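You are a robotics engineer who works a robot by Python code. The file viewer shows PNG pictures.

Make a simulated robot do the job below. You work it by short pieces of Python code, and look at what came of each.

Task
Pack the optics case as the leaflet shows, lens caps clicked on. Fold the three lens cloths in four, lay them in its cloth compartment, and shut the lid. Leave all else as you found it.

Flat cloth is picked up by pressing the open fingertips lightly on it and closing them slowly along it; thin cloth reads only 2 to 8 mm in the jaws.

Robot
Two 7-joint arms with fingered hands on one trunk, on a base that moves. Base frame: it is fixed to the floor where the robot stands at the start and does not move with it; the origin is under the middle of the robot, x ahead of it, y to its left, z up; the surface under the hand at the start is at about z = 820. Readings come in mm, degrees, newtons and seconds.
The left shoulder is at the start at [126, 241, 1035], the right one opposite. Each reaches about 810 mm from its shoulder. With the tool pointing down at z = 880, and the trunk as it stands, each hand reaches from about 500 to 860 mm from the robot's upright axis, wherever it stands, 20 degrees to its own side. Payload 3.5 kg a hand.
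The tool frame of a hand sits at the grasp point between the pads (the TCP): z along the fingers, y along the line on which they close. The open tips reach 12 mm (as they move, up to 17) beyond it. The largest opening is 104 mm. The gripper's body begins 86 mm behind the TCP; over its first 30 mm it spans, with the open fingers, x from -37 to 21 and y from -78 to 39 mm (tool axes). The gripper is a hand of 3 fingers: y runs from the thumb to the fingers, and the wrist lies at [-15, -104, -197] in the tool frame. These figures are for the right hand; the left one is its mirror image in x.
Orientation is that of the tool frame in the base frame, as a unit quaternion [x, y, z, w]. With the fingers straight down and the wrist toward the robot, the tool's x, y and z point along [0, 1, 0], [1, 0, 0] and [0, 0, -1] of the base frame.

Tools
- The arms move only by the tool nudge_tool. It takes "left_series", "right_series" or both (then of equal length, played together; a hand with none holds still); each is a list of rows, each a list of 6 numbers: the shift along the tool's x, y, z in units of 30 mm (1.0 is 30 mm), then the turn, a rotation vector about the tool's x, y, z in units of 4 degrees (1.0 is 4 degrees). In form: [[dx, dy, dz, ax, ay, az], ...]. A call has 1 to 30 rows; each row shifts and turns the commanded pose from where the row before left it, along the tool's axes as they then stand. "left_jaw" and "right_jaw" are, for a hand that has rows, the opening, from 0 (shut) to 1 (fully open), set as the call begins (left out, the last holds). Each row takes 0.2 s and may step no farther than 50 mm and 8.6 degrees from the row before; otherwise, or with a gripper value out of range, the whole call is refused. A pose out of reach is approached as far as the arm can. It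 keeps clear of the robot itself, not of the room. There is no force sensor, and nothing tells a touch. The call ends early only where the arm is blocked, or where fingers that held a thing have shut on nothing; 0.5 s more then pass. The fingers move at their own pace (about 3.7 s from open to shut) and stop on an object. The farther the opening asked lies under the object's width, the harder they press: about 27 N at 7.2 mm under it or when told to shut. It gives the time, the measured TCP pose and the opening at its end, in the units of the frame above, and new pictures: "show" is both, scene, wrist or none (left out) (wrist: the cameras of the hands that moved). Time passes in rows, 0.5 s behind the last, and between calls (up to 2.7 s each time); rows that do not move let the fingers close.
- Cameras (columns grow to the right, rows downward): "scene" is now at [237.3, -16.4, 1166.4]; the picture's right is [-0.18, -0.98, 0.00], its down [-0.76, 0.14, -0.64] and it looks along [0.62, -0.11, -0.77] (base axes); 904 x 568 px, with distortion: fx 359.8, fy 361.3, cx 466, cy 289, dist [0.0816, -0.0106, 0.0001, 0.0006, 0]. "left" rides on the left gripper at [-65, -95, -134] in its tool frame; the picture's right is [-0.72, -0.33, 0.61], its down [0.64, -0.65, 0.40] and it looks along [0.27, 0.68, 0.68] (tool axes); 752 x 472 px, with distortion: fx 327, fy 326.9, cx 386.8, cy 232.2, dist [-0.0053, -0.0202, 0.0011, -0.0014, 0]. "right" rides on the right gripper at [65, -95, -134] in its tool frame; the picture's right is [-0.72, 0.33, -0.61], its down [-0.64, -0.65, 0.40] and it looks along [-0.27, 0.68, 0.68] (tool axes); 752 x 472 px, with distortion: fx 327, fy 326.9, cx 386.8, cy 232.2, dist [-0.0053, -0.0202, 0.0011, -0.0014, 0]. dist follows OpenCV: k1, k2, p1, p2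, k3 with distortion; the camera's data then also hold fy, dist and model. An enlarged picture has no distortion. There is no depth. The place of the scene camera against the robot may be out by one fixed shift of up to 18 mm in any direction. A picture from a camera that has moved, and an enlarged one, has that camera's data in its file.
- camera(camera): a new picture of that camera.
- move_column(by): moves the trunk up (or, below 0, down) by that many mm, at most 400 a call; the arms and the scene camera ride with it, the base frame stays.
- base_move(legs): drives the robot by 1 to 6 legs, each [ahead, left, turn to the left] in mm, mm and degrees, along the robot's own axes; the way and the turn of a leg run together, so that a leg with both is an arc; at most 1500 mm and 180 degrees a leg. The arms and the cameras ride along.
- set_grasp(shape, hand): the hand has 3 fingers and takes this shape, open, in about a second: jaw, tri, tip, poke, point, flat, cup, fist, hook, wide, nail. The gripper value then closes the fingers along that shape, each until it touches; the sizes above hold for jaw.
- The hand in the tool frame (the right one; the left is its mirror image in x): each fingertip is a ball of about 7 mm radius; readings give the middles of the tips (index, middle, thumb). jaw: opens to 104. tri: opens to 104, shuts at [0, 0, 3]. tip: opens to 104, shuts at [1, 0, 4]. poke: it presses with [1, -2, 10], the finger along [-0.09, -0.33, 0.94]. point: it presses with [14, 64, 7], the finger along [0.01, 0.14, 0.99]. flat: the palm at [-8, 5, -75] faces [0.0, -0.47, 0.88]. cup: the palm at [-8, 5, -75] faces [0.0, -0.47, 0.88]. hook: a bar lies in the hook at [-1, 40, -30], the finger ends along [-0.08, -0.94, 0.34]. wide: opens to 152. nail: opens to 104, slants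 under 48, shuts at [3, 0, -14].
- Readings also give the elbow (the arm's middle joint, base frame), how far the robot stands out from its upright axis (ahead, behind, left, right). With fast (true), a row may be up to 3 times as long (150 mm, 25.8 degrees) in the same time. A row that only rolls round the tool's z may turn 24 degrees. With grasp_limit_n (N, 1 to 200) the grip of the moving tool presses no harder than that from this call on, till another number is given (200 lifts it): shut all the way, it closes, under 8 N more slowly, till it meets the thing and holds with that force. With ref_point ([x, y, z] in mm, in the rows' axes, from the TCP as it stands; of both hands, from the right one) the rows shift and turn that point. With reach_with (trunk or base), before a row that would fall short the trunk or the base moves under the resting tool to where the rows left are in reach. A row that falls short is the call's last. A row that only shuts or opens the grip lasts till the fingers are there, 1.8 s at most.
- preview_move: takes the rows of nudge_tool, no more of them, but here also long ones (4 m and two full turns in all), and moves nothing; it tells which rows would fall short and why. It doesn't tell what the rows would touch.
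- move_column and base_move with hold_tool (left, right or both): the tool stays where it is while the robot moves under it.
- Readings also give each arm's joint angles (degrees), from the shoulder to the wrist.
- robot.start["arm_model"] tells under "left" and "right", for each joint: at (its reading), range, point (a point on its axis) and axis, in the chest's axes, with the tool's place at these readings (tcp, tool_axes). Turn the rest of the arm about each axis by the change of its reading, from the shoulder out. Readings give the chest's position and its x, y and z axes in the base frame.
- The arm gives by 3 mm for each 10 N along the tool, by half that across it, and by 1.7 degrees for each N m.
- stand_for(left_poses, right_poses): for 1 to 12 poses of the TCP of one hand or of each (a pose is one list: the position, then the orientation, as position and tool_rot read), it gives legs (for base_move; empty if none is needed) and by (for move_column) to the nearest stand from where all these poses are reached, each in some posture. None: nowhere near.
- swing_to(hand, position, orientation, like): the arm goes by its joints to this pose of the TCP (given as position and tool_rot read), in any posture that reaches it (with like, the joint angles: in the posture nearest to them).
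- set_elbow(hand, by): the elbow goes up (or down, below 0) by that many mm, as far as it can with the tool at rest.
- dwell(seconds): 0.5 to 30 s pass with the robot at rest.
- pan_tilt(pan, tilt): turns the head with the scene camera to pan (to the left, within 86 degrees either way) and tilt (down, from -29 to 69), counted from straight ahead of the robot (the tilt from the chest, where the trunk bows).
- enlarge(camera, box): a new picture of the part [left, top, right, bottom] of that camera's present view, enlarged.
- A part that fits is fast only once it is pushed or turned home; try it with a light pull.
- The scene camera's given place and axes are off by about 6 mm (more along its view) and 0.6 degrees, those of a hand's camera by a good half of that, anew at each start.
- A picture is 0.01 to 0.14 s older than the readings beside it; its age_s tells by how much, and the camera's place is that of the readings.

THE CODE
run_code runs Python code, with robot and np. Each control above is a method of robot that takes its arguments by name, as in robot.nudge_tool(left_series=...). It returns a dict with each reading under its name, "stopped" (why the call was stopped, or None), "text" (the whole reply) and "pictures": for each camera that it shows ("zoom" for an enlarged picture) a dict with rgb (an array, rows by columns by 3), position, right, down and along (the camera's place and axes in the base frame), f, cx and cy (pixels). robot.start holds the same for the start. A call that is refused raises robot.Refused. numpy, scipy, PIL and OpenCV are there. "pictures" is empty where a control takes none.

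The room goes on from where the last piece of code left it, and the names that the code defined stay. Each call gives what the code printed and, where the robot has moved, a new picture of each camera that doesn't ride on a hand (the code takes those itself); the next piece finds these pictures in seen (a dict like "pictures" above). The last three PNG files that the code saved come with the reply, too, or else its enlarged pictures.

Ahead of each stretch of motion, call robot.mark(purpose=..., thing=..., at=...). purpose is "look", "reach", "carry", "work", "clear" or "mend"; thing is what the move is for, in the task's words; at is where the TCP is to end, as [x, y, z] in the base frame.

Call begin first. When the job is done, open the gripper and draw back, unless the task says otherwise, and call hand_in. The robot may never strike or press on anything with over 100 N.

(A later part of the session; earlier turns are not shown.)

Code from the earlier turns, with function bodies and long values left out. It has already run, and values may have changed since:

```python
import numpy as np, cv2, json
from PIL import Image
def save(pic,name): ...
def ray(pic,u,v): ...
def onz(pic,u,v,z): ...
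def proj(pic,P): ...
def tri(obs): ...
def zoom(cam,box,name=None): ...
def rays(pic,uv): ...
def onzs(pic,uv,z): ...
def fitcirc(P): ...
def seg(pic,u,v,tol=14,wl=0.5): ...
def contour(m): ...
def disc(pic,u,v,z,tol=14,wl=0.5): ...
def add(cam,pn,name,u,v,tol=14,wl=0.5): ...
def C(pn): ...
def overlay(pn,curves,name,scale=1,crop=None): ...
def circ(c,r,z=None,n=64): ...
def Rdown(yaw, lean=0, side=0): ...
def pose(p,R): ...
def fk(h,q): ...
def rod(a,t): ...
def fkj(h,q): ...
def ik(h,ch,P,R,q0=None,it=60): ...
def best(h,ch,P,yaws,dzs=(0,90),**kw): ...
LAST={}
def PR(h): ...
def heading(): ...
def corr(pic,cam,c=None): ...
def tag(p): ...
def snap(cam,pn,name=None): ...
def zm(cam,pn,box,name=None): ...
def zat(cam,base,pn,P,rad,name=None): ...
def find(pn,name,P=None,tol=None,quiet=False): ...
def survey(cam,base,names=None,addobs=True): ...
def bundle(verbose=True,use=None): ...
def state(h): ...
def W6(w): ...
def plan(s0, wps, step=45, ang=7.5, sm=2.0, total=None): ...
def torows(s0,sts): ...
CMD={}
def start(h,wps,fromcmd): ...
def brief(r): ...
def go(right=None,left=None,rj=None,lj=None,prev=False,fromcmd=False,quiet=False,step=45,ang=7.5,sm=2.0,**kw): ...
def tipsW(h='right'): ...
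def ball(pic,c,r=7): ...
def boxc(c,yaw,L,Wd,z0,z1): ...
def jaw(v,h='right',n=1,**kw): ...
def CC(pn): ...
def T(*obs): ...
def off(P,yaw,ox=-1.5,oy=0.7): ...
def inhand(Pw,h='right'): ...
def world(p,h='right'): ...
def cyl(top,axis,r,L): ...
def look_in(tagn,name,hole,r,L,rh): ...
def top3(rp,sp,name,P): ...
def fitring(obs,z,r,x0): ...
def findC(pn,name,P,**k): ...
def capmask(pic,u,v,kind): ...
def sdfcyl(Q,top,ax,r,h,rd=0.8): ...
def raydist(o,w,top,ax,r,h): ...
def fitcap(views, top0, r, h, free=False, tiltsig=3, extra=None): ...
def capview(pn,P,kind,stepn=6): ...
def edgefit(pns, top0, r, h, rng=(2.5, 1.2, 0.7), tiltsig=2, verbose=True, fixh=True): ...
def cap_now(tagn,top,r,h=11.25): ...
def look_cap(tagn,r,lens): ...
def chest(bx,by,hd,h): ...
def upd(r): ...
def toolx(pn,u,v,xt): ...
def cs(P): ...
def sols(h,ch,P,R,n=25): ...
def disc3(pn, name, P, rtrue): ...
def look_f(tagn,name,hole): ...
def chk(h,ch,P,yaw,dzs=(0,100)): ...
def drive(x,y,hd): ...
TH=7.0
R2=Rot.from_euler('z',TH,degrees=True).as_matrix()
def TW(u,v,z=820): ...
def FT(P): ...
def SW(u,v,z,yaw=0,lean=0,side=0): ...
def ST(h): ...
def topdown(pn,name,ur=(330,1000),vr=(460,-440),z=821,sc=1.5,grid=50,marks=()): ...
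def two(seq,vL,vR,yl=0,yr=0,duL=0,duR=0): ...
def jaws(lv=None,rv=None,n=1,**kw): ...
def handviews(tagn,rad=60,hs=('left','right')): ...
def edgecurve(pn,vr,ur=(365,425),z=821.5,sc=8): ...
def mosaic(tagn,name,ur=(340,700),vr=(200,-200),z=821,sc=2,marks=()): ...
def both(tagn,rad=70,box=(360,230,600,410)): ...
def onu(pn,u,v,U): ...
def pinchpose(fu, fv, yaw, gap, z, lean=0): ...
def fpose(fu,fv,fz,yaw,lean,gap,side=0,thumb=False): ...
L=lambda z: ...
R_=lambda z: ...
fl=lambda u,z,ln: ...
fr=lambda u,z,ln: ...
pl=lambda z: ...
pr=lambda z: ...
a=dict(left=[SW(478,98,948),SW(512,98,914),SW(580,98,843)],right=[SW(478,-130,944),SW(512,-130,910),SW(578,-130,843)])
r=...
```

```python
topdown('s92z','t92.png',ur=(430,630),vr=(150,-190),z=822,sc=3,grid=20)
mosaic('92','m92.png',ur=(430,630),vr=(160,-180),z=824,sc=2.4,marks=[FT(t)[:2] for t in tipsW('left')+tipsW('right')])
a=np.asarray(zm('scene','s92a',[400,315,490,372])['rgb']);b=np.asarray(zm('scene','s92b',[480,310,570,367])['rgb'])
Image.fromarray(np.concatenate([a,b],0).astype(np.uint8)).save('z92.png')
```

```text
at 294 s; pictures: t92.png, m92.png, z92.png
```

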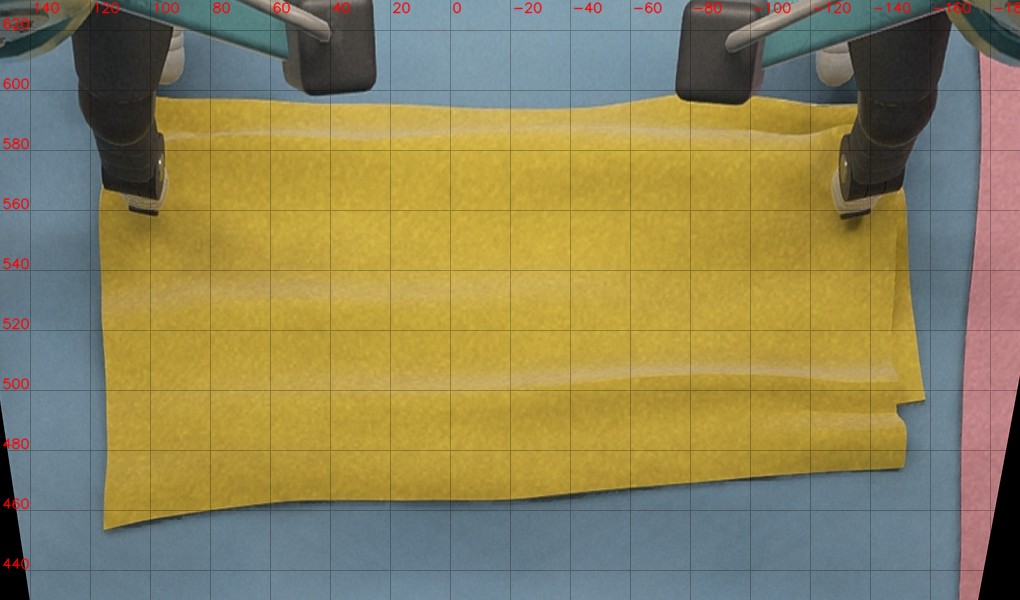

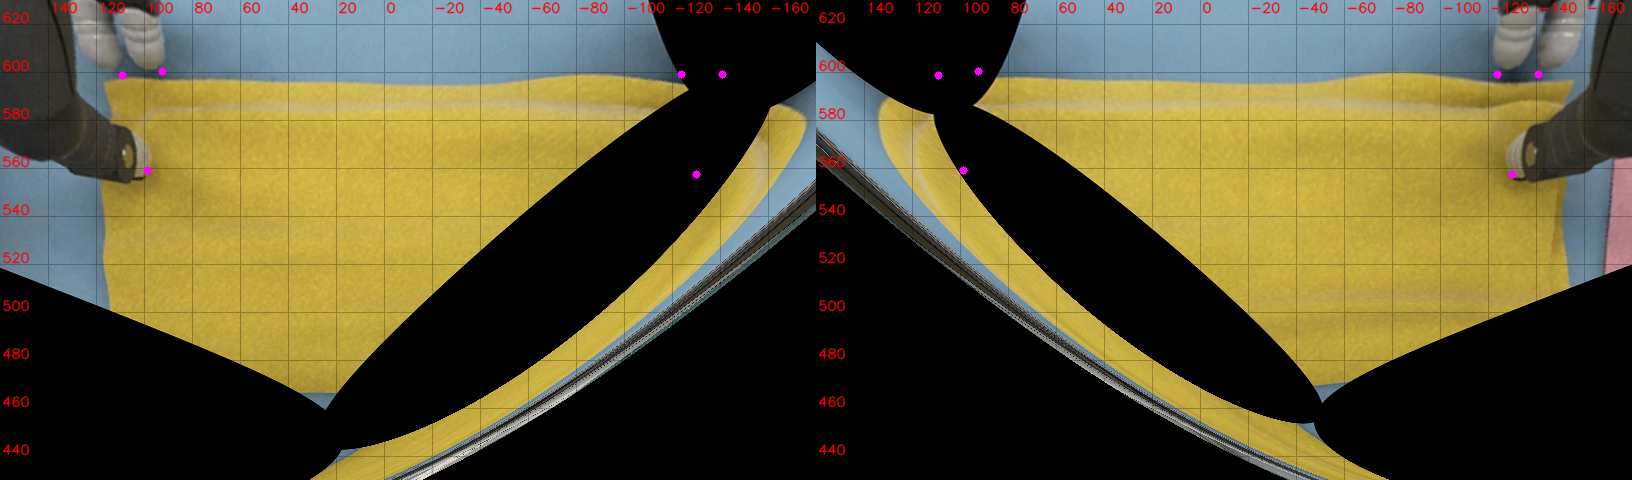

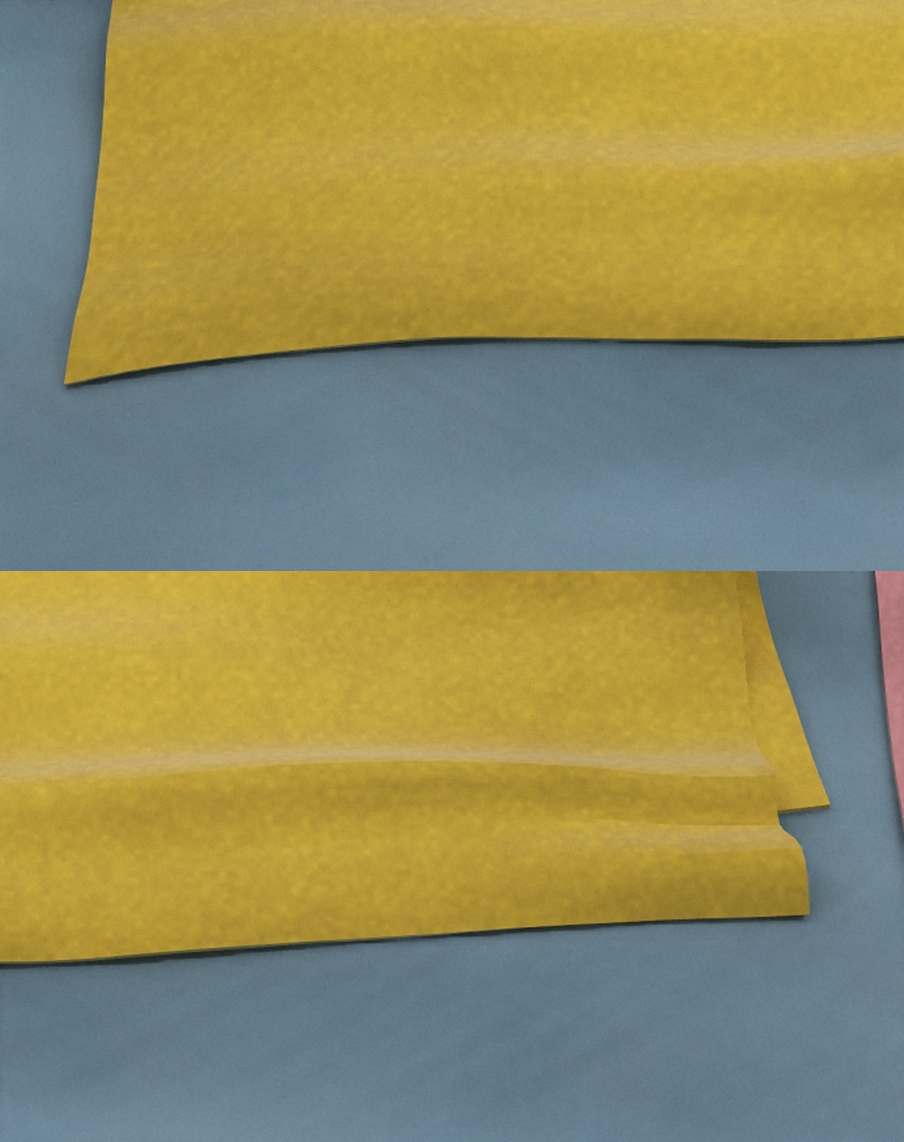

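```python
tl=lambda u,z,ln=9:fpose(u,97,z,0,ln,26,thumb=True);tr=lambda u,z,ln=9:fpose(u,-128,z,0,ln,26,thumb=True)
a=dict(left=[tl(552,840),(tl(552,829.0),3),(tl(577,829.0),7),tl(577,845)],right=[tr(552,840),(tr(552,829.2),3),(tr(575,829.2),7),tr(575,845)])
r=go(**a,prev=True,step=8,ang=4,sm=.5)
if 'every row' in r['text']:
    robot.mark(purpose='work',thing='yellow lens cloth (even the edges)',at=[float(x) for x in tl(577,829)[:3]])
    r=go(left=a['left'][:3],right=a['right'][:3],step=8,ang=4,sm=.5)
    print([FT(t).round(1) for t in tipsW('left')],[FT(t).round(1) for t in tipsW('right')])
    snap('scene','s93');zm('scene','s93z',[390,260,580,380],'s93z.png')
    topdown('s93z','t93.png',ur=(430,630),vr=(150,-190),z=822,sc=3,grid=20)
    im=both('93',rad=70);Image.fromarray(im).save('b93.png')
```

```text
13 rows: every row is in reach
left fingertips at the last pose, as now bent (base frame): [[649.0, -722.0, 850.0], [646.0, -705.0, 850.0], [607.0, -721.0, 845.0]]
right fingertips at the last pose, as now bent (base frame): [[672.0, -933.0, 849.0], [673.0, -950.0, 849.0], [632.0, -944.0, 844.0]]
left [ 625.4 -718.6  836.2    7.     8.5    0.2] gap 25.5 q [  75.   20. -102.   79.   22.  -56.   89.]
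right [ 650.6 -941.1  837.     7.3    8.5    0.1] gap 25.1 q [  68.   30.  -93.   85. -161.   56.  -98.]
t 297.0 stopped None trunk [-335.0, 419.0]
[array([617.2,  90.3, 834.9]), array([617.4, 107.2, 835.3]), array([576.9,  96.2, 830.7])] [array([ 614.4, -120.8,  836. ]), array([ 614.7, -138. ,  836.1]), array([ 573.3, -127.8,  830.7])]
at 297 s; pictures: scene, s93z.png, t93.png, b93.png
```

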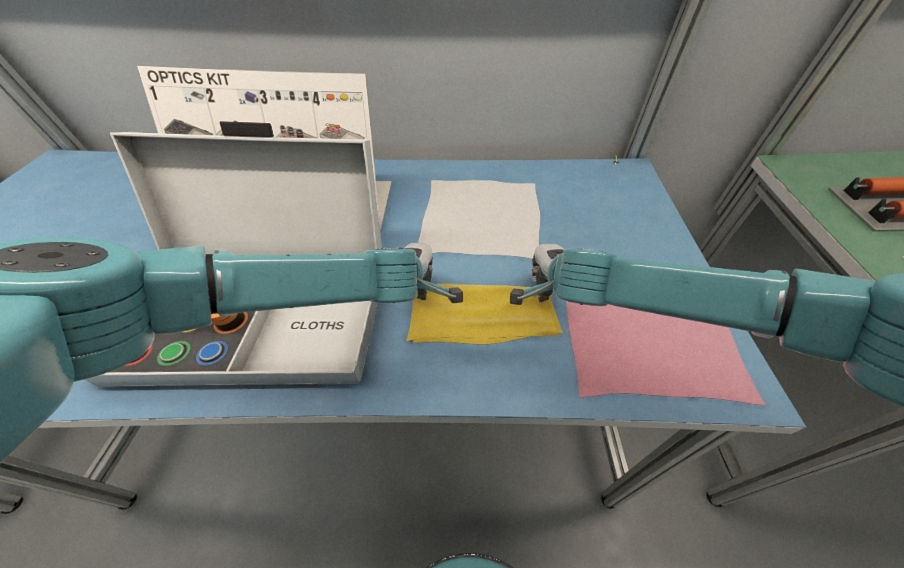

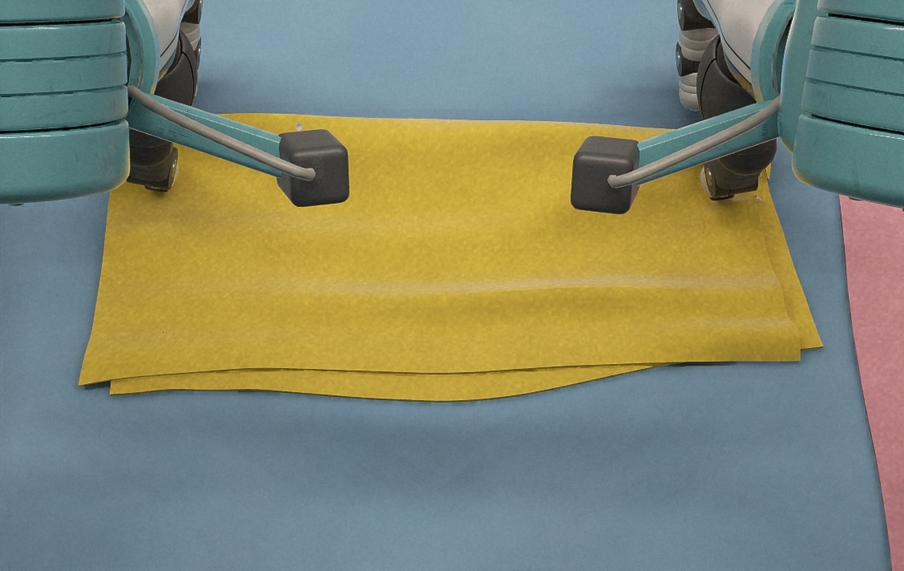

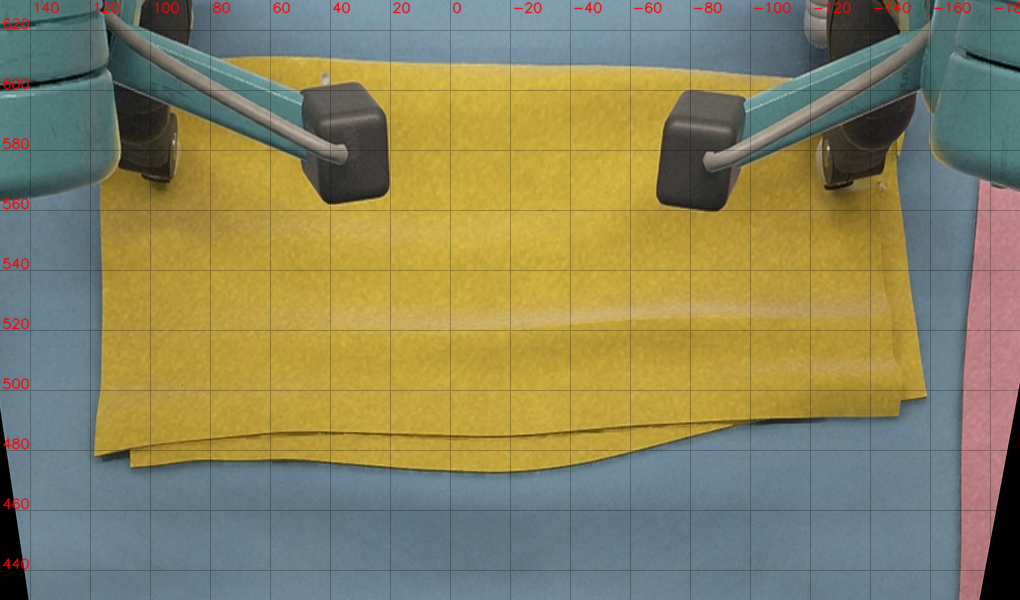

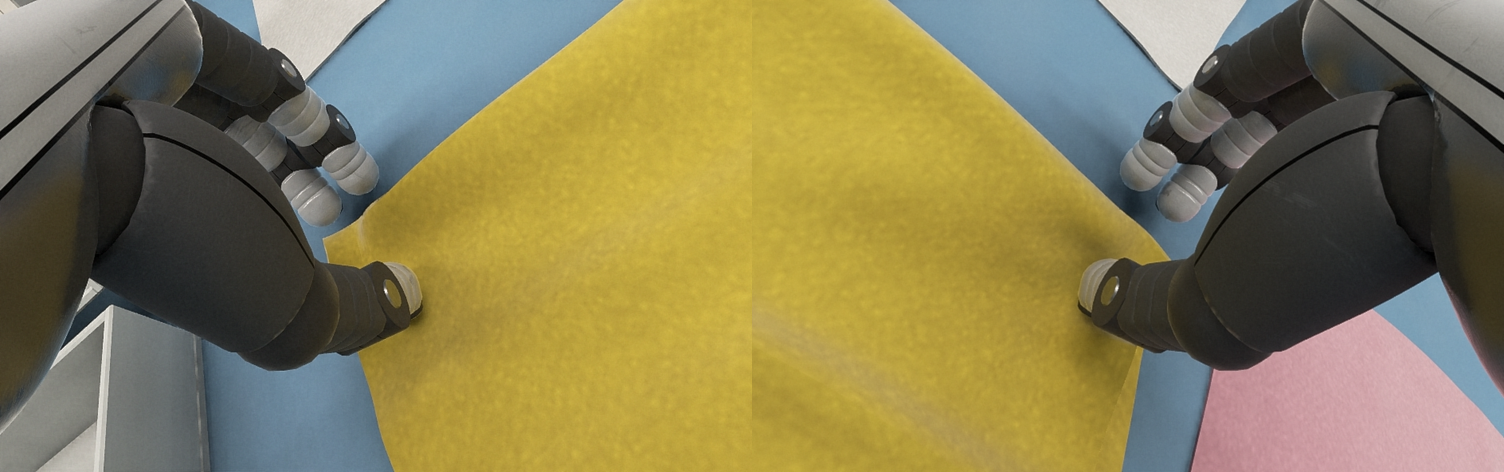

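```python
PL=lambda z,u=592,v=-18:SW(u,v,z,-90,0.4);PRr=lambda z,u=503,v=-21:SW(u,v,z,0,0.6)
a=dict(left=[SW(594,96,856,-3,6),SW(593,55,872,-55,0),PL(848)],right=[SW(590,-128,856,0,6),SW(520,-95,872,0,0),PRr(848)])
r=go(**a,prev=True,step=30,fromcmd=True)
r=go(left=a['left']+[PL(831),PL(1010),PL(1010,557,195),PL(950,557,215),PL(845,557,345)],right=a['right']+[PRr(831),PRr(1010),PRr(1010,468,195),PRr(950,468,215),PRr(845,468,345)],prev=True,step=45,fromcmd=True)
```

```text
15 rows: left hand would fall short: row 13, 14, 15 (row 13: the arm is stretched; short by 4.0 mm and 2.0 degrees; the last pose is in reach with the trunk moved by -150.0 mm; with reach_with the robot looks for a place from which the rows are in reach)
left fingertips at the last pose, as now bent (base frame): [[632.0, -855.0, 844.0], [649.0, -853.0, 844.0], [633.0, -813.0, 845.0]]
right fingertips at the last pose, as now bent (base frame): [[566.0, -838.0, 844.0], [569.0, -855.0, 844.0], [527.0, -849.0, 844.0]]
29 rows: left hand would fall short: row 13, 14 (row 13: the arm is stretched; short by 13.0 mm and 5.0 degrees; the last pose is in reach with the trunk moved by -100.0 mm; with reach_with the robot looks for a place from which the rows are in reach)
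right hand would fall short: row 22, 23, 24, 25, 26, 27, 28, 29 (row 22: joint 2 at its end (1 is at the shoulder); short by 12.0 mm and 0.0 degrees; no clear posture reaches the last pose from here; it does with the base 0.0 mm ahead and 200.0 to the left and the trunk moved by -300.0; with reach_with the robot looks for a place from which the rows are in reach)
left fingertips at the last pose, as now bent (base frame): [[553.0, -499.0, 841.0], [570.0, -496.0, 841.0], [554.0, -457.0, 842.0]]
right fingertips at the last pose, as now bent (base frame): [[487.0, -479.0, 841.0], [489.0, -496.0, 841.0], [448.0, -490.0, 842.0]]
at 297 s; pictures: scene
```

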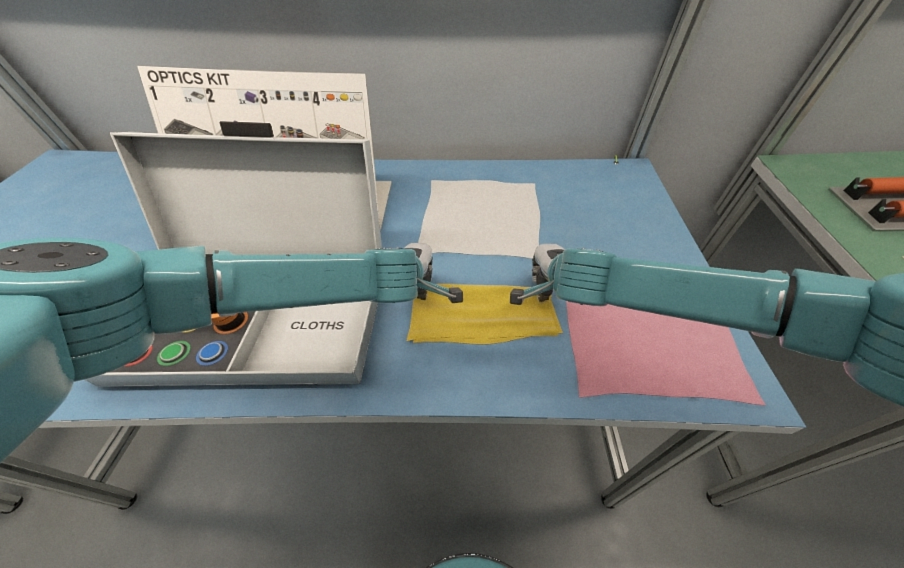

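```python
kk=[k for k in LAST if 'joint' in k];print(kk,[LAST[k] for k in kk])
qLn=np.array(LAST[[k for k in kk if 'left' in k][0]],float);qRn=np.array(LAST[[k for k in kk if 'right' in k][0]],float)
def chain(h,hh,dv,wps,du=0,q=None):
    b=TW(du,dv,0);ch=chest(b[0],b[1],7.8,hh);q=(qLn if h=='left' else qRn) if q is None else q;out=[]
    for w in wps:
        q,e,m,el=ik(h,ch,w[:3],Rdown(*w[3:]),q,it=50);out.append((round(m) if e<2 else -round(e),int(q[3])))
    return out
for hh in (160,130,100,70,40):
    print('h',hh)
    print('  L pinch/lift',chain('left',hh,0,[SW(593,55,872,-55,0),PL(831),PL(1010)]),' R',chain('right',hh,0,[PRr(831),PRr(1010)]))
    for dv in (200,260):
        print('  dv',dv,'L',chain('left',hh,dv,[PL(1010,592,dv-18),PL(950,557,215),PL(842,557,345)]),'R',chain('right',hh,dv,[PRr(1010,503,dv-21),PRr(950,468,215),PRr(842,468,345)]))
    print('  white near',chain('left',hh,0,[SW(690,95,831,0,0)]),chain('right',hh,0,[SW(680,-115,831,0,0)]),' white mid',chain('left',hh,0,[SW(833,100,831,0,0)]),chain('right',hh,0,[SW(820,-129,831,0,0)]))
    print('  pink mid',chain('left',hh,0,[SW(520,-190,831,0,0)]),chain('right',hh,0,[SW(514,-419,831,0,0)]), chain('left',hh,0,[SW(520,-190,831,-30,0)]),chain('right',hh,0,[SW(514,-419,831,-20,0)]))
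```

```text
['left_joint angles', 'right_joint angles', "left joints allow a turn about the tool's z of", "right joints allow a turn about the tool's z of"] [[74.7, 20.3, -102.3, 79.0, 22.5, -56.0, 88.6], [68.5, 29.7, -92.9, 84.9, -160.8, 56.3, -98.0], [210.0, -120.0], [0.0, -40.0]]
h 160
  L pinch/lift [(45, 70), (-11, 19), (23, 39)]  R [(21, 98), (35, 108)]
  dv 200 L [(24, 39), (37, 62), (42, 59)] R [(35, 108), (33, 109), (8, 74)]
  dv 260 L [(24, 39), (27, 54), (41, 57)] R [(35, 108), (25, 118), (18, 89)]
  white near [(28, 40)] [(37, 53)]  white mid [(-688, 2)] [(-351, 20)]
  pink mid [(-101, 38)] [(35, 97)] [(4, 50)] [(21, 101)]
h 130
  L pinch/lift [(47, 76), (20, 32), (26, 45)]  R [(24, 104), (34, 110)]
  dv 200 L [(26, 45), (39, 67), (42, 66)] R [(34, 110), (31, 112), (8, 79)]
  dv 260 L [(26, 45), (29, 59), (44, 65)] R [(34, 110), (23, 121), (19, 93)]
  white near [(32, 51)] [(40, 62)]  white mid [(-360, 12)] [(-298, 18)]
  pink mid [(-61, 46)] [(35, 102)] [(7, 58)] [(24, 106)]
h 100
  L pinch/lift [(49, 81), (26, 45), (28, 49)]  R [(28, 108), (33, 111)]
  dv 200 L [(28, 49), (40, 71), (41, 73)] R [(33, 111), (29, 114), (9, 84)]
  dv 260 L [(28, 49), (31, 64), (44, 72)] R [(33, 111), (20, 123), (19, 98)]
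  white near [(36, 60)] [(41, 69)]  white mid [(-173, 25)] [(-440, 2)]
  pink mid [(-31, 53)] [(33, 107)] [(8, 64)] [(27, 111)]
h 70
  L pinch/lift [(51, 86), (30, 54), (29, 52)]  R [(31, 113), (32, 112)]
  dv 200 L [(29, 52), (39, 75), (40, 79)] R [(32, 112), (28, 116), (9, 88)]
  dv 260 L [(29, 52), (32, 68), (43, 78)] R [(32, 112), (19, 125), (19, 101)]
  white near [(39, 67)] [(41, 75)]  white mid [(-185, 16)] [(-254, 2)]
  pink mid [(-12, 59)] [(31, 111)] [(9, 69)] [(28, 115)]
h 40
  L pinch/lift [(53, 90), (33, 61), (30, 55)]  R [(27, 116), (29, 111)]
  dv 200 L [(30, 55), (37, 77), (39, 84)] R [(29, 111), (27, 117), (9, 91)]
  dv 260 L [(30, 55), (33, 71), (42, 83)] R [(29, 111), (18, 126), (19, 105)]
  white near [(41, 73)] [(43, 81)]  white mid [(-353, 2)] [(-109, 47)]
  pink mid [(0, 64)] [(29, 115)] [(10, 74)] [(24, 119)]
at 297 s; pictures: none, as the robot has not moved
```

```python
robot.mark(purpose='reach',thing='yellow lens cloth middle (second fold)',at=[float(x) for x in PL(848)[:3]])
r=go(left=[SW(596,96,856,-3,6),SW(593,70,875,-40,0)],right=[SW(592,-128,856,0,6),SW(535,-105,875,0,0)],step=25,fromcmd=True,lj=44/104,rj=36/104)
r=upd(robot.move_column(by=-100,hold_tool='both'));CMD.clear();brief(r)
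a=dict(left=[SW(592,15,866,-78,0),PL(846)],right=[SW(507,-55,866,0,0),PRr(846)])
r=go(**a,prev=True,step=25)
if 'every row' in r['text']:
    r=go(**a,step=25)
    im=both('94',rad=70);Image.fromarray(im).save('b94.png')
    mosaic('94','m94.png',ur=(440,640),vr=(140,-180),z=823,sc=2.4,marks=[FT(t)[:2] for t in tipsW('left')+tipsW('right')])
    print([FT(t).round(1) for t in tipsW('left')],[FT(t).round(1) for t in tipsW('right')])
```

```text
left [ 626.  -745.8  875.   -33.1    0.1   -0.1] gap 43.3 q [  88.   20. -111.   71.   77.  -29.   21.]
right [ 589.9 -925.9  874.3    6.9   -0.2    0. ] gap 35.9 q [  73.   32.  -92.   99. -149.   70. -100.]
t 299.3 stopped None trunk [-335.0, 419.0]
left [ 625.8 -745.3  875.   -33.1    0.1   -0.1] gap 43.3 q [ 104.   28. -109.   89.   75.  -39.   30.]
right [ 589.5 -926.2  875.1    6.9   -0.2    0. ] gap 35.9 q [  85.   36.  -85.  114. -139.   84. -100.]
t 301.5 stopped None trunk [-235.0, 519.0]
9 rows: every row is in reach
left fingertips at the last pose, as now bent (base frame): [[633.0, -863.0, 842.0], [650.0, -860.0, 842.0], [631.0, -803.0, 843.0]]
right fingertips at the last pose, as now bent (base frame): [[571.0, -837.0, 842.0], [573.0, -854.0, 842.0], [521.0, -850.0, 842.0]]
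left [ 635.1 -832.8  846.   -82.9    0.2   -0.1] gap 43.3 q [ 89.   6. -88.  48. 113. -60. -59.]
right [ 547.1 -846.4  845.1    7.3    0.4    0.1] gap 35.9 q [  82.   21.  -89.  111. -146.   90.  -91.]
t 303.8 stopped None trunk [-235.0, 519.0]
[array([585.7, -46.9, 841.7]), array([603.6, -46.7, 841.6]), array([592. ,  11.6, 842.2])] [array([528.1, -14.2, 840.7]), array([527.2, -31.8, 840.3]), array([476.9, -20.6, 841.9])]
at 304 s; pictures: scene, b94.png, m94.png
```

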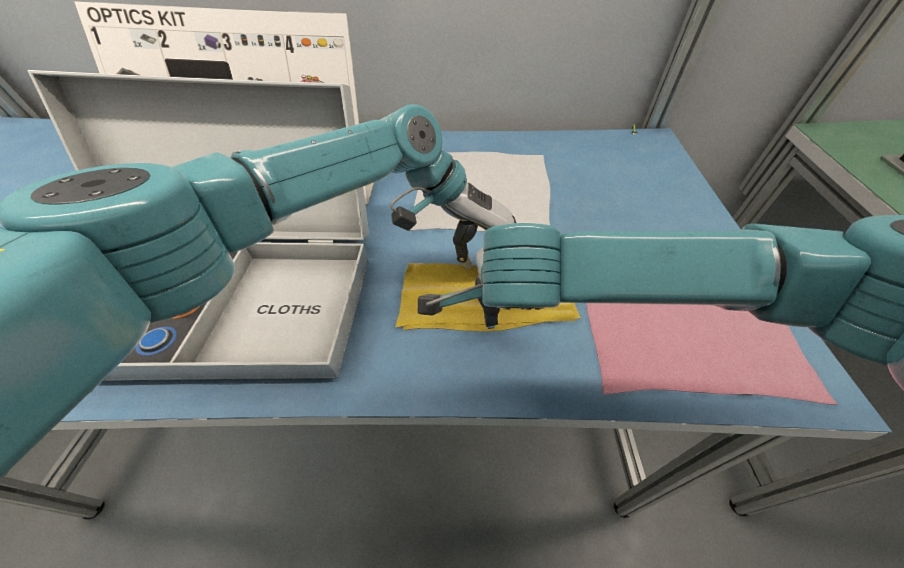

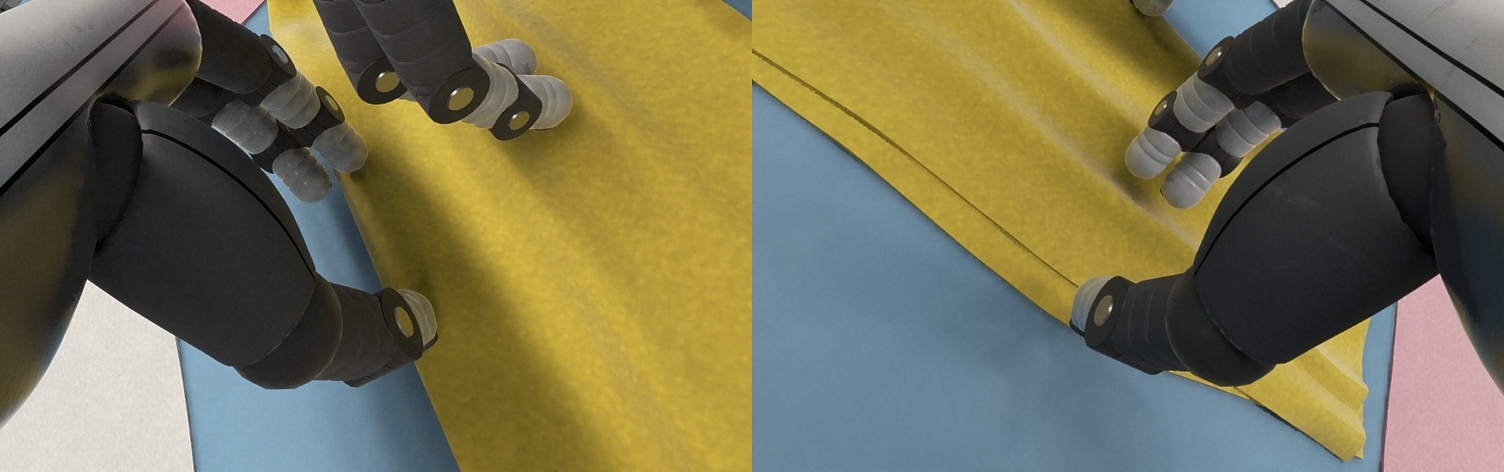

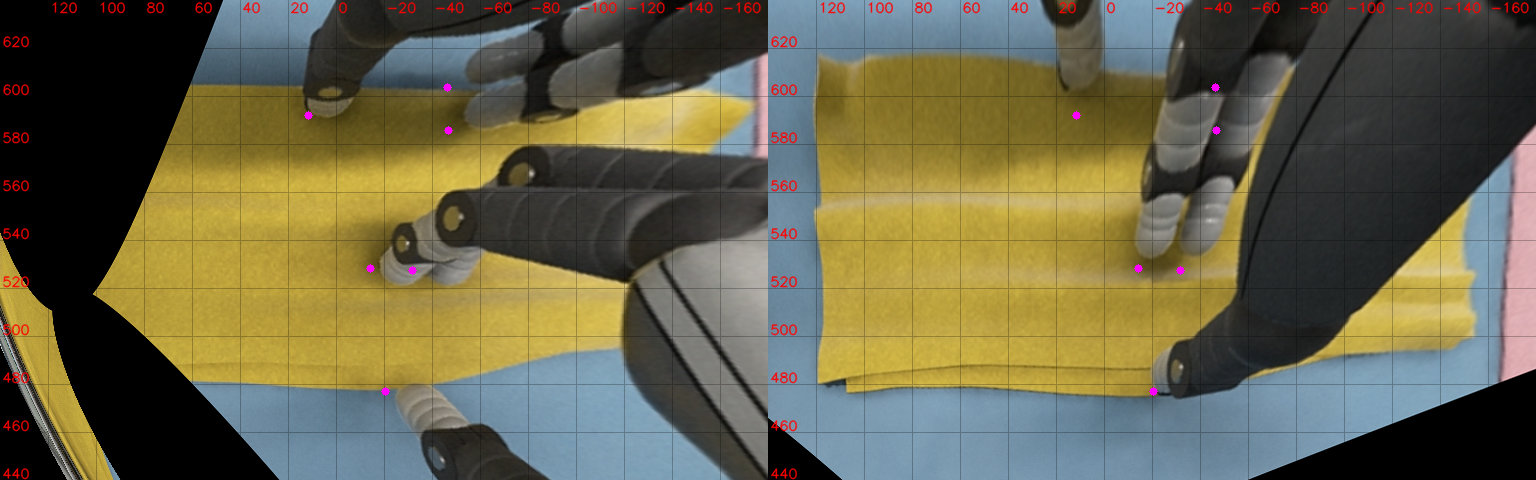

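```python
PL=lambda z,u=587,v=-18:SW(u,v,z,-90,0.8);PRr=lambda z,u=505.5,v=-21:SW(u,v,z,0,2.0)
r=go(left=[PL(840),(PL(831.5),3)],right=[PRr(840),(PRr(831.2),3)],step=6)
print([FT(t).round(1) for t in tipsW('left')],[FT(t).round(1) for t in tipsW('right')])
r=jaws(0,0,grasp_limit_n=15)
im=both('95',rad=60);Image.fromarray(im).save('b95.png')
robot.mark(purpose='work',thing='yellow lens cloth (second fold)',at=[float(x) for x in PL(870)[:3]])
r=go(left=[(PL(838),4),PL(870)],right=[(PRr(838),4),PRr(870)],step=10,fromcmd=True)
im=both('96',rad=90);Image.fromarray(im).save('b96.png')
snap('scene','s96');zm('scene','s96z',[380,230,600,360],'s96z.png')
print(LAST['left_fingertips'],LAST['right_fingertips'])
```

```text
left [ 630.5 -833.7  833.8  -82.9    0.7   -0. ] gap 43.5 q [ 88.   6. -88.  49. 112. -59. -59.]
right [ 549.1 -846.3  833.9    6.9    2.     0.1] gap 36.1 q [  81.   21.  -91.  110. -149.   89.  -89.]
t 305.4 stopped None trunk [-235.0, 519.0]
[array([581. , -47.3, 829.7]), array([598.9, -47. , 829.6]), array([587.4,  11.3, 829.7])] [array([530.3, -14.5, 830.2]), array([529.2, -32.1, 829.7]), array([479. , -20.5, 830. ])]
left gap 0.0 tips [[-7.4, -5.2, 1.6], [9.6, -6.1, 2.2], [-0.2, -17.0, 3.5]] [587.  -18.1 833.2 -89.9   0.7  -0. ]
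right gap 0.0 tips [[4.8, -2.7, 2.0], [-10.0, -3.2, 2.3], [-2.8, -8.8, 0.9]] [505.2 -20.6 832.5  -0.1   2.    0.1]
t 308.0 None
left [ 630.3 -833.4  869.6  -83.     0.7   -0. ] gap 0.0 q [ 92.   8. -89.  53. 114. -60. -55.]
right [ 549.4 -846.4  870.4    6.9    2.1    0. ] gap 2.5 q [  85.   21.  -88.  113. -144.   93.  -90.]
t 309.9 stopped None trunk [-235.0, 519.0]
[[-7.4, -5.2, 1.6], [10.6, -7.0, 0.9], [1.1, -15.6, 3.4]] [[6.0, 0.4, 3.1], [-11.9, 0.6, 2.4], [-1.0, -11.0, 2.2]]
at 310 s; pictures: scene, b95.png, b96.png, s96z.png
```

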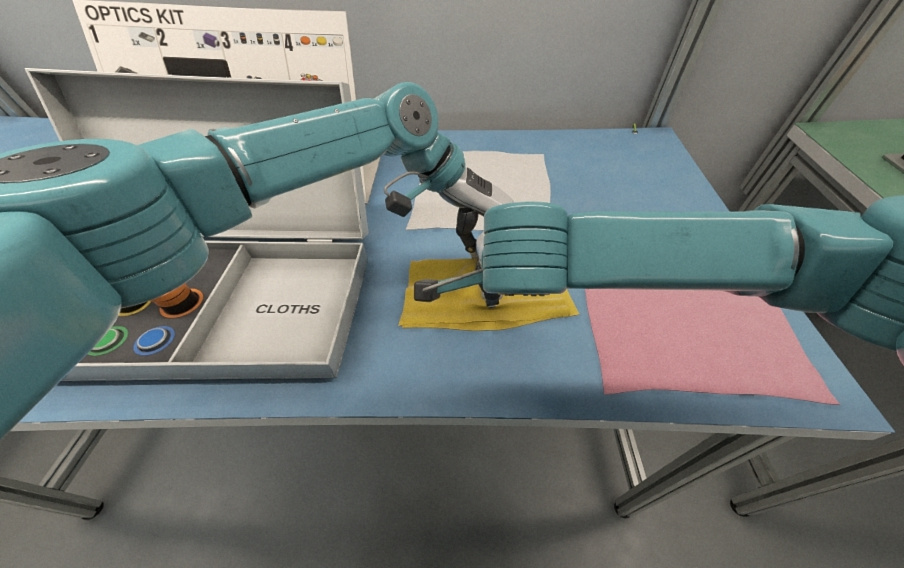

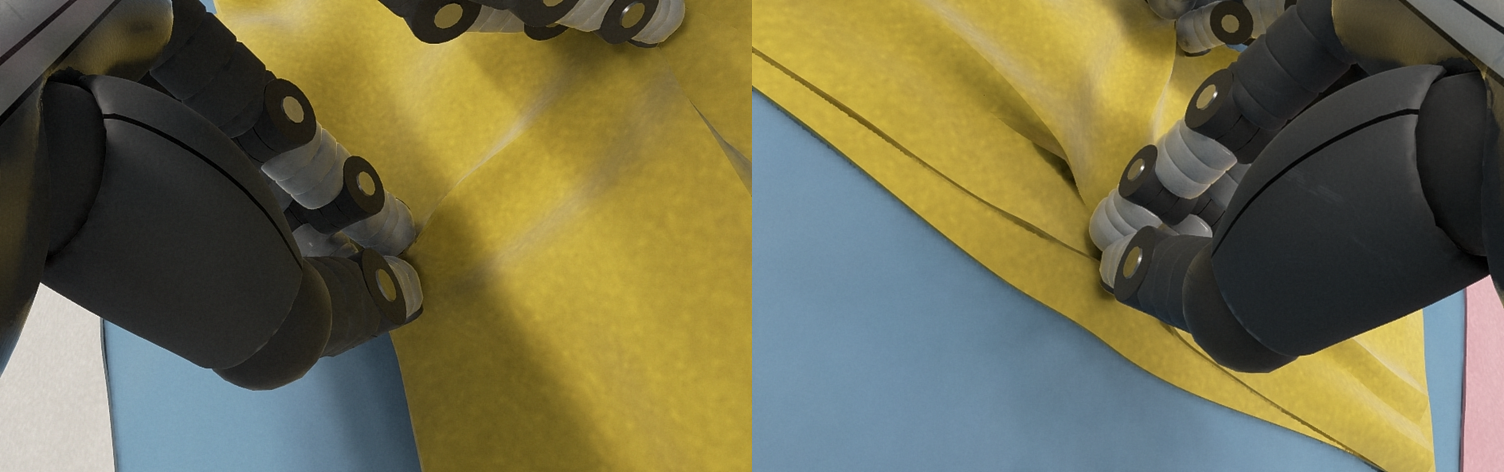

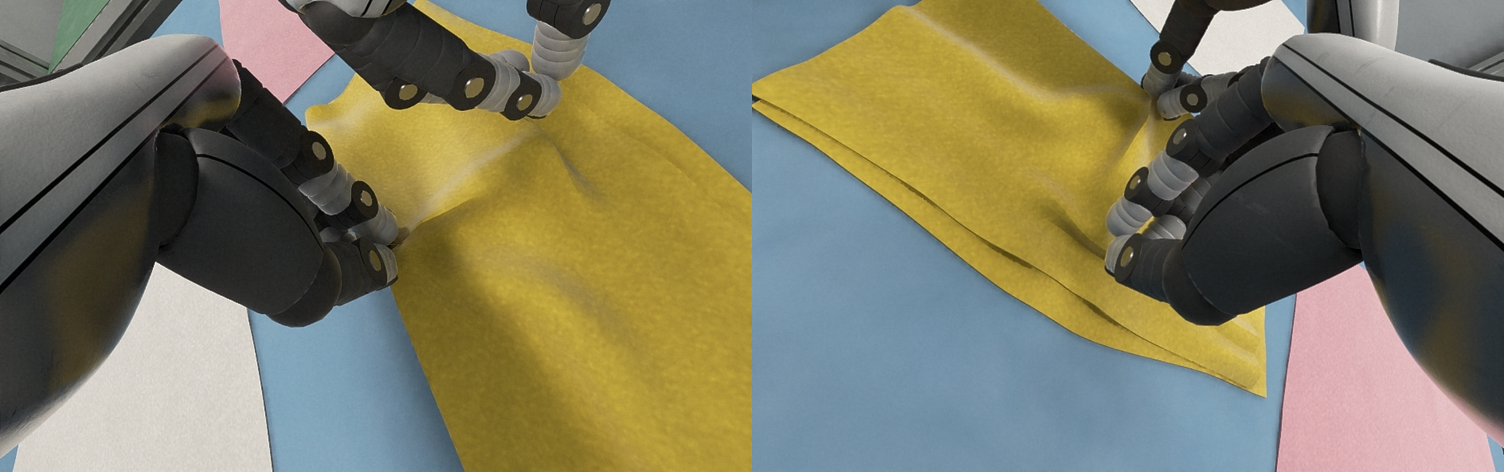

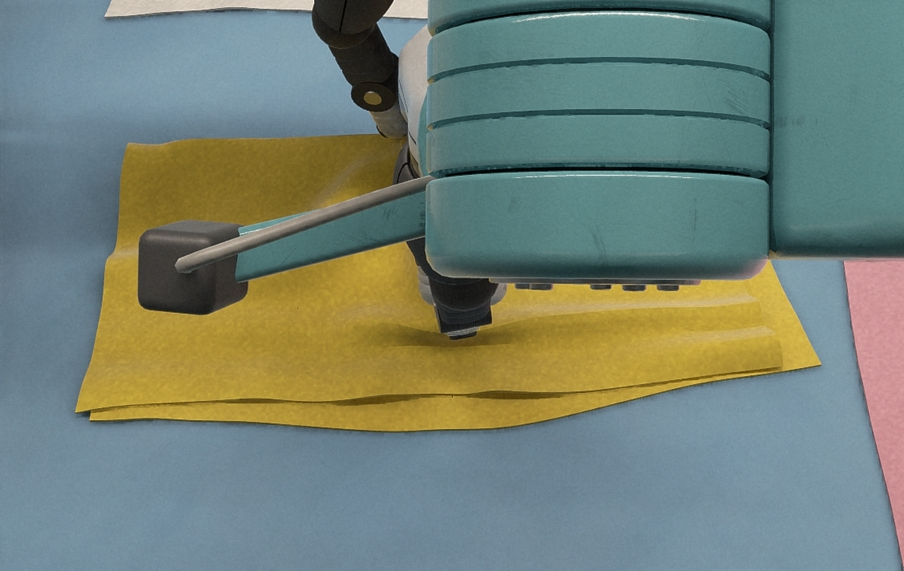

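```python
mosaic('96','m96.png',ur=(440,640),vr=(140,-180),z=821.5,sc=2.4,marks=[FT(t)[:2] for t in tipsW('left')+tipsW('right')])
topdown('s96z','t96.png',ur=(430,630),vr=(150,-190),z=821.5,sc=3,grid=20)
for side in (0,12,-12):
    R=Rdown(-90+TH,0.8,side);print(side,(R@np.array([0,0,-100.]))@R2)
for sd in (0,-12,12):
    r=go(left=[SW(587,-18,870,-90,.8,sd)]*2,right=[SW(505,-21,845,0,4),SW(526,-21,831,0,4)],prev=True,step=10)
```

```text
0 [ -0.    1.4 100. ]
12 [-20.8   1.4  97.8]
-12 [20.8  1.4 97.8]
8 rows: every row is in reach
left fingertips at the last pose, as now bent (base frame): [[623.0, -829.0, 869.0], [639.0, -825.0, 869.0], [631.0, -818.0, 867.0]]
right fingertips at the last pose, as now bent (base frame): [[570.0, -838.0, 828.0], [573.0, -855.0, 828.0], [560.0, -846.0, 828.0]]
8 rows: every row is in reach
left fingertips at the last pose, as now bent (base frame): [[623.0, -829.0, 870.0], [639.0, -825.0, 867.0], [630.0, -818.0, 866.0]]
right fingertips at the last pose, as now bent (base frame): [[570.0, -838.0, 828.0], [573.0, -855.0, 828.0], [560.0, -846.0, 828.0]]
8 rows: every row is in reach
left fingertips at the last pose, as now bent (base frame): [[623.0, -829.0, 867.0], [639.0, -825.0, 871.0], [631.0, -818.0, 867.0]]
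right fingertips at the last pose, as now bent (base frame): [[570.0, -838.0, 828.0], [573.0, -855.0, 828.0], [560.0, -846.0, 828.0]]
at 310 s; pictures: scene, m96.png, t96.png
```

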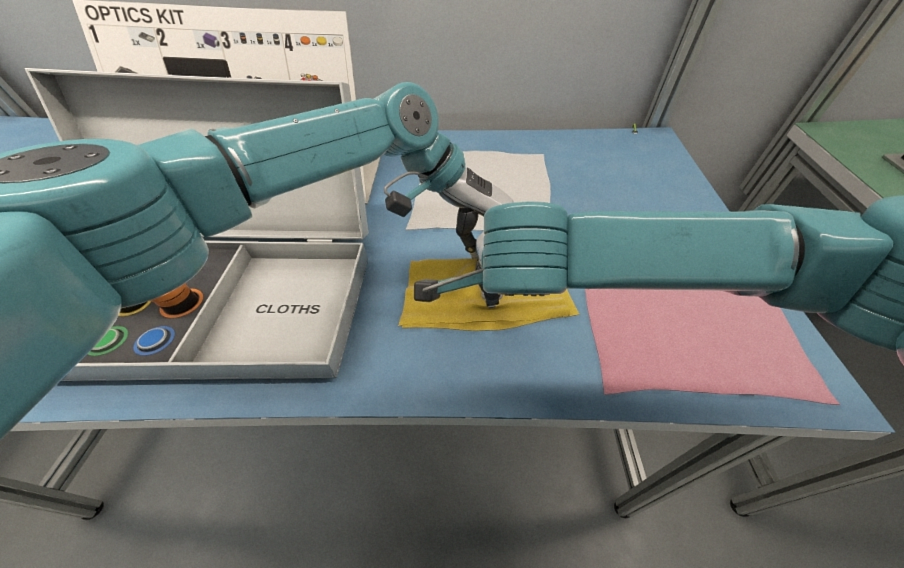

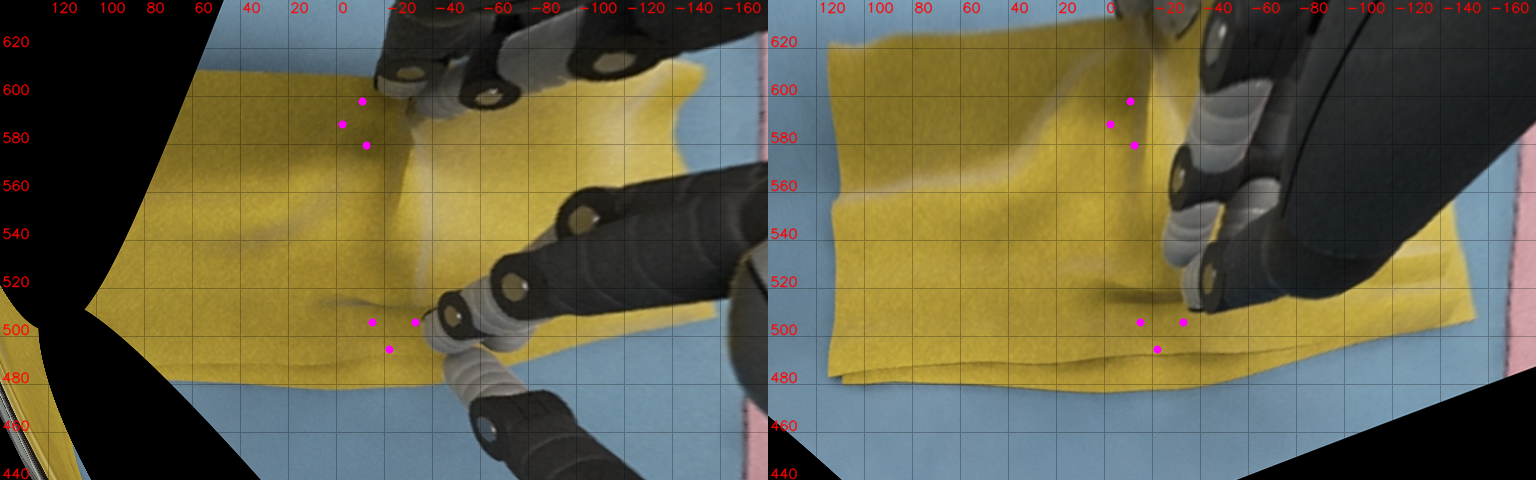

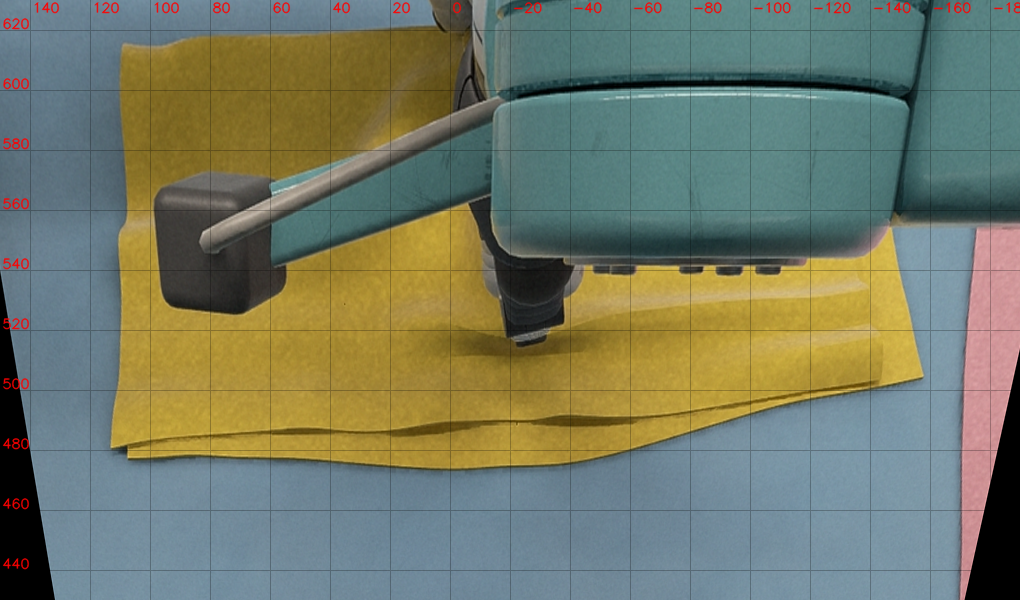

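```python
robot.mark(purpose='mend',thing='yellow lens cloth free edge',at=[float(x) for x in TW(507,-20,831)])
PL=lambda z,u=587,v=-18:SW(u,v,z,-90,0.8,-12);PRr=lambda z,u=507.5,v=-20:SW(u,v,z,0,2.4)
r=go(left=[PL(868)]*2,right=[PRr(846),(PRr(838),4)],step=6,ang=3,rj=38/104)
r=go(right=[(PRr(830.8),2.5)],step=3)
print([FT(t).round(1) for t in tipsW('right')])
a0=np.asarray(zm('right','r97a',[260,215,460,340])['rgb'])
r=go(right=[PRr(830.8,514.5)],step=2.4,sm=0,rj=24/104,fromcmd=True,grasp_limit_n=20)
print([FT(t).round(1) for t in tipsW('right')])
a1=np.asarray(zm('right','r97b',[260,215,460,340])['rgb'])
Image.fromarray(np.concatenate([a0,a1],1).astype(np.uint8)).save('z97.png')
im=both('97',rad=90);Image.fromarray(im).save('b97.png')
```

```text
left [ 629.3 -833.3  868.   -82.8    1.   -11.8] gap 0.0 q [ 91.  -7. -85.  19. 121. -78. -67.]
right [ 551.8 -845.   837.6    7.1    2.6    0. ] gap 37.0 q [  82.   21.  -91.  111. -149.   90.  -89.]
t 312.3 stopped None trunk [-235.0, 519.0]
left [ 628.9 -833.3  868.2  -82.8    1.   -11.8] gap 0.0 q [ 91.  -7. -85.  19. 121. -78. -67.]
right [ 552.3 -844.7  834.1    6.9    2.6    0.2] gap 37.4 q [  82.   21.  -91.  110. -149.   89.  -89.]
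t 313.3 stopped None trunk [-235.0, 519.0]
[array([534.5, -13.9, 829.5]), array([534.3, -30.9, 831.3]), array([480.9, -20.7, 830.1])]
left [ 629.2 -833.4  868.   -82.8    1.   -11.8] gap 0.0 q [ 91.  -7. -85.  19. 121. -78. -67.]
right [ 558.6 -844.4  831.2    6.9    2.4    0.1] gap 22.2 q [  82.   21.  -91.  109. -149.   88.  -90.]
t 314.4 stopped None trunk [-235.0, 519.0]
[array([524.2, -15.1, 830.3]), array([527.5, -31.2, 830.7]), array([509.1, -18.8, 832.8])]
at 315 s; pictures: scene, z97.png, b97.png
```

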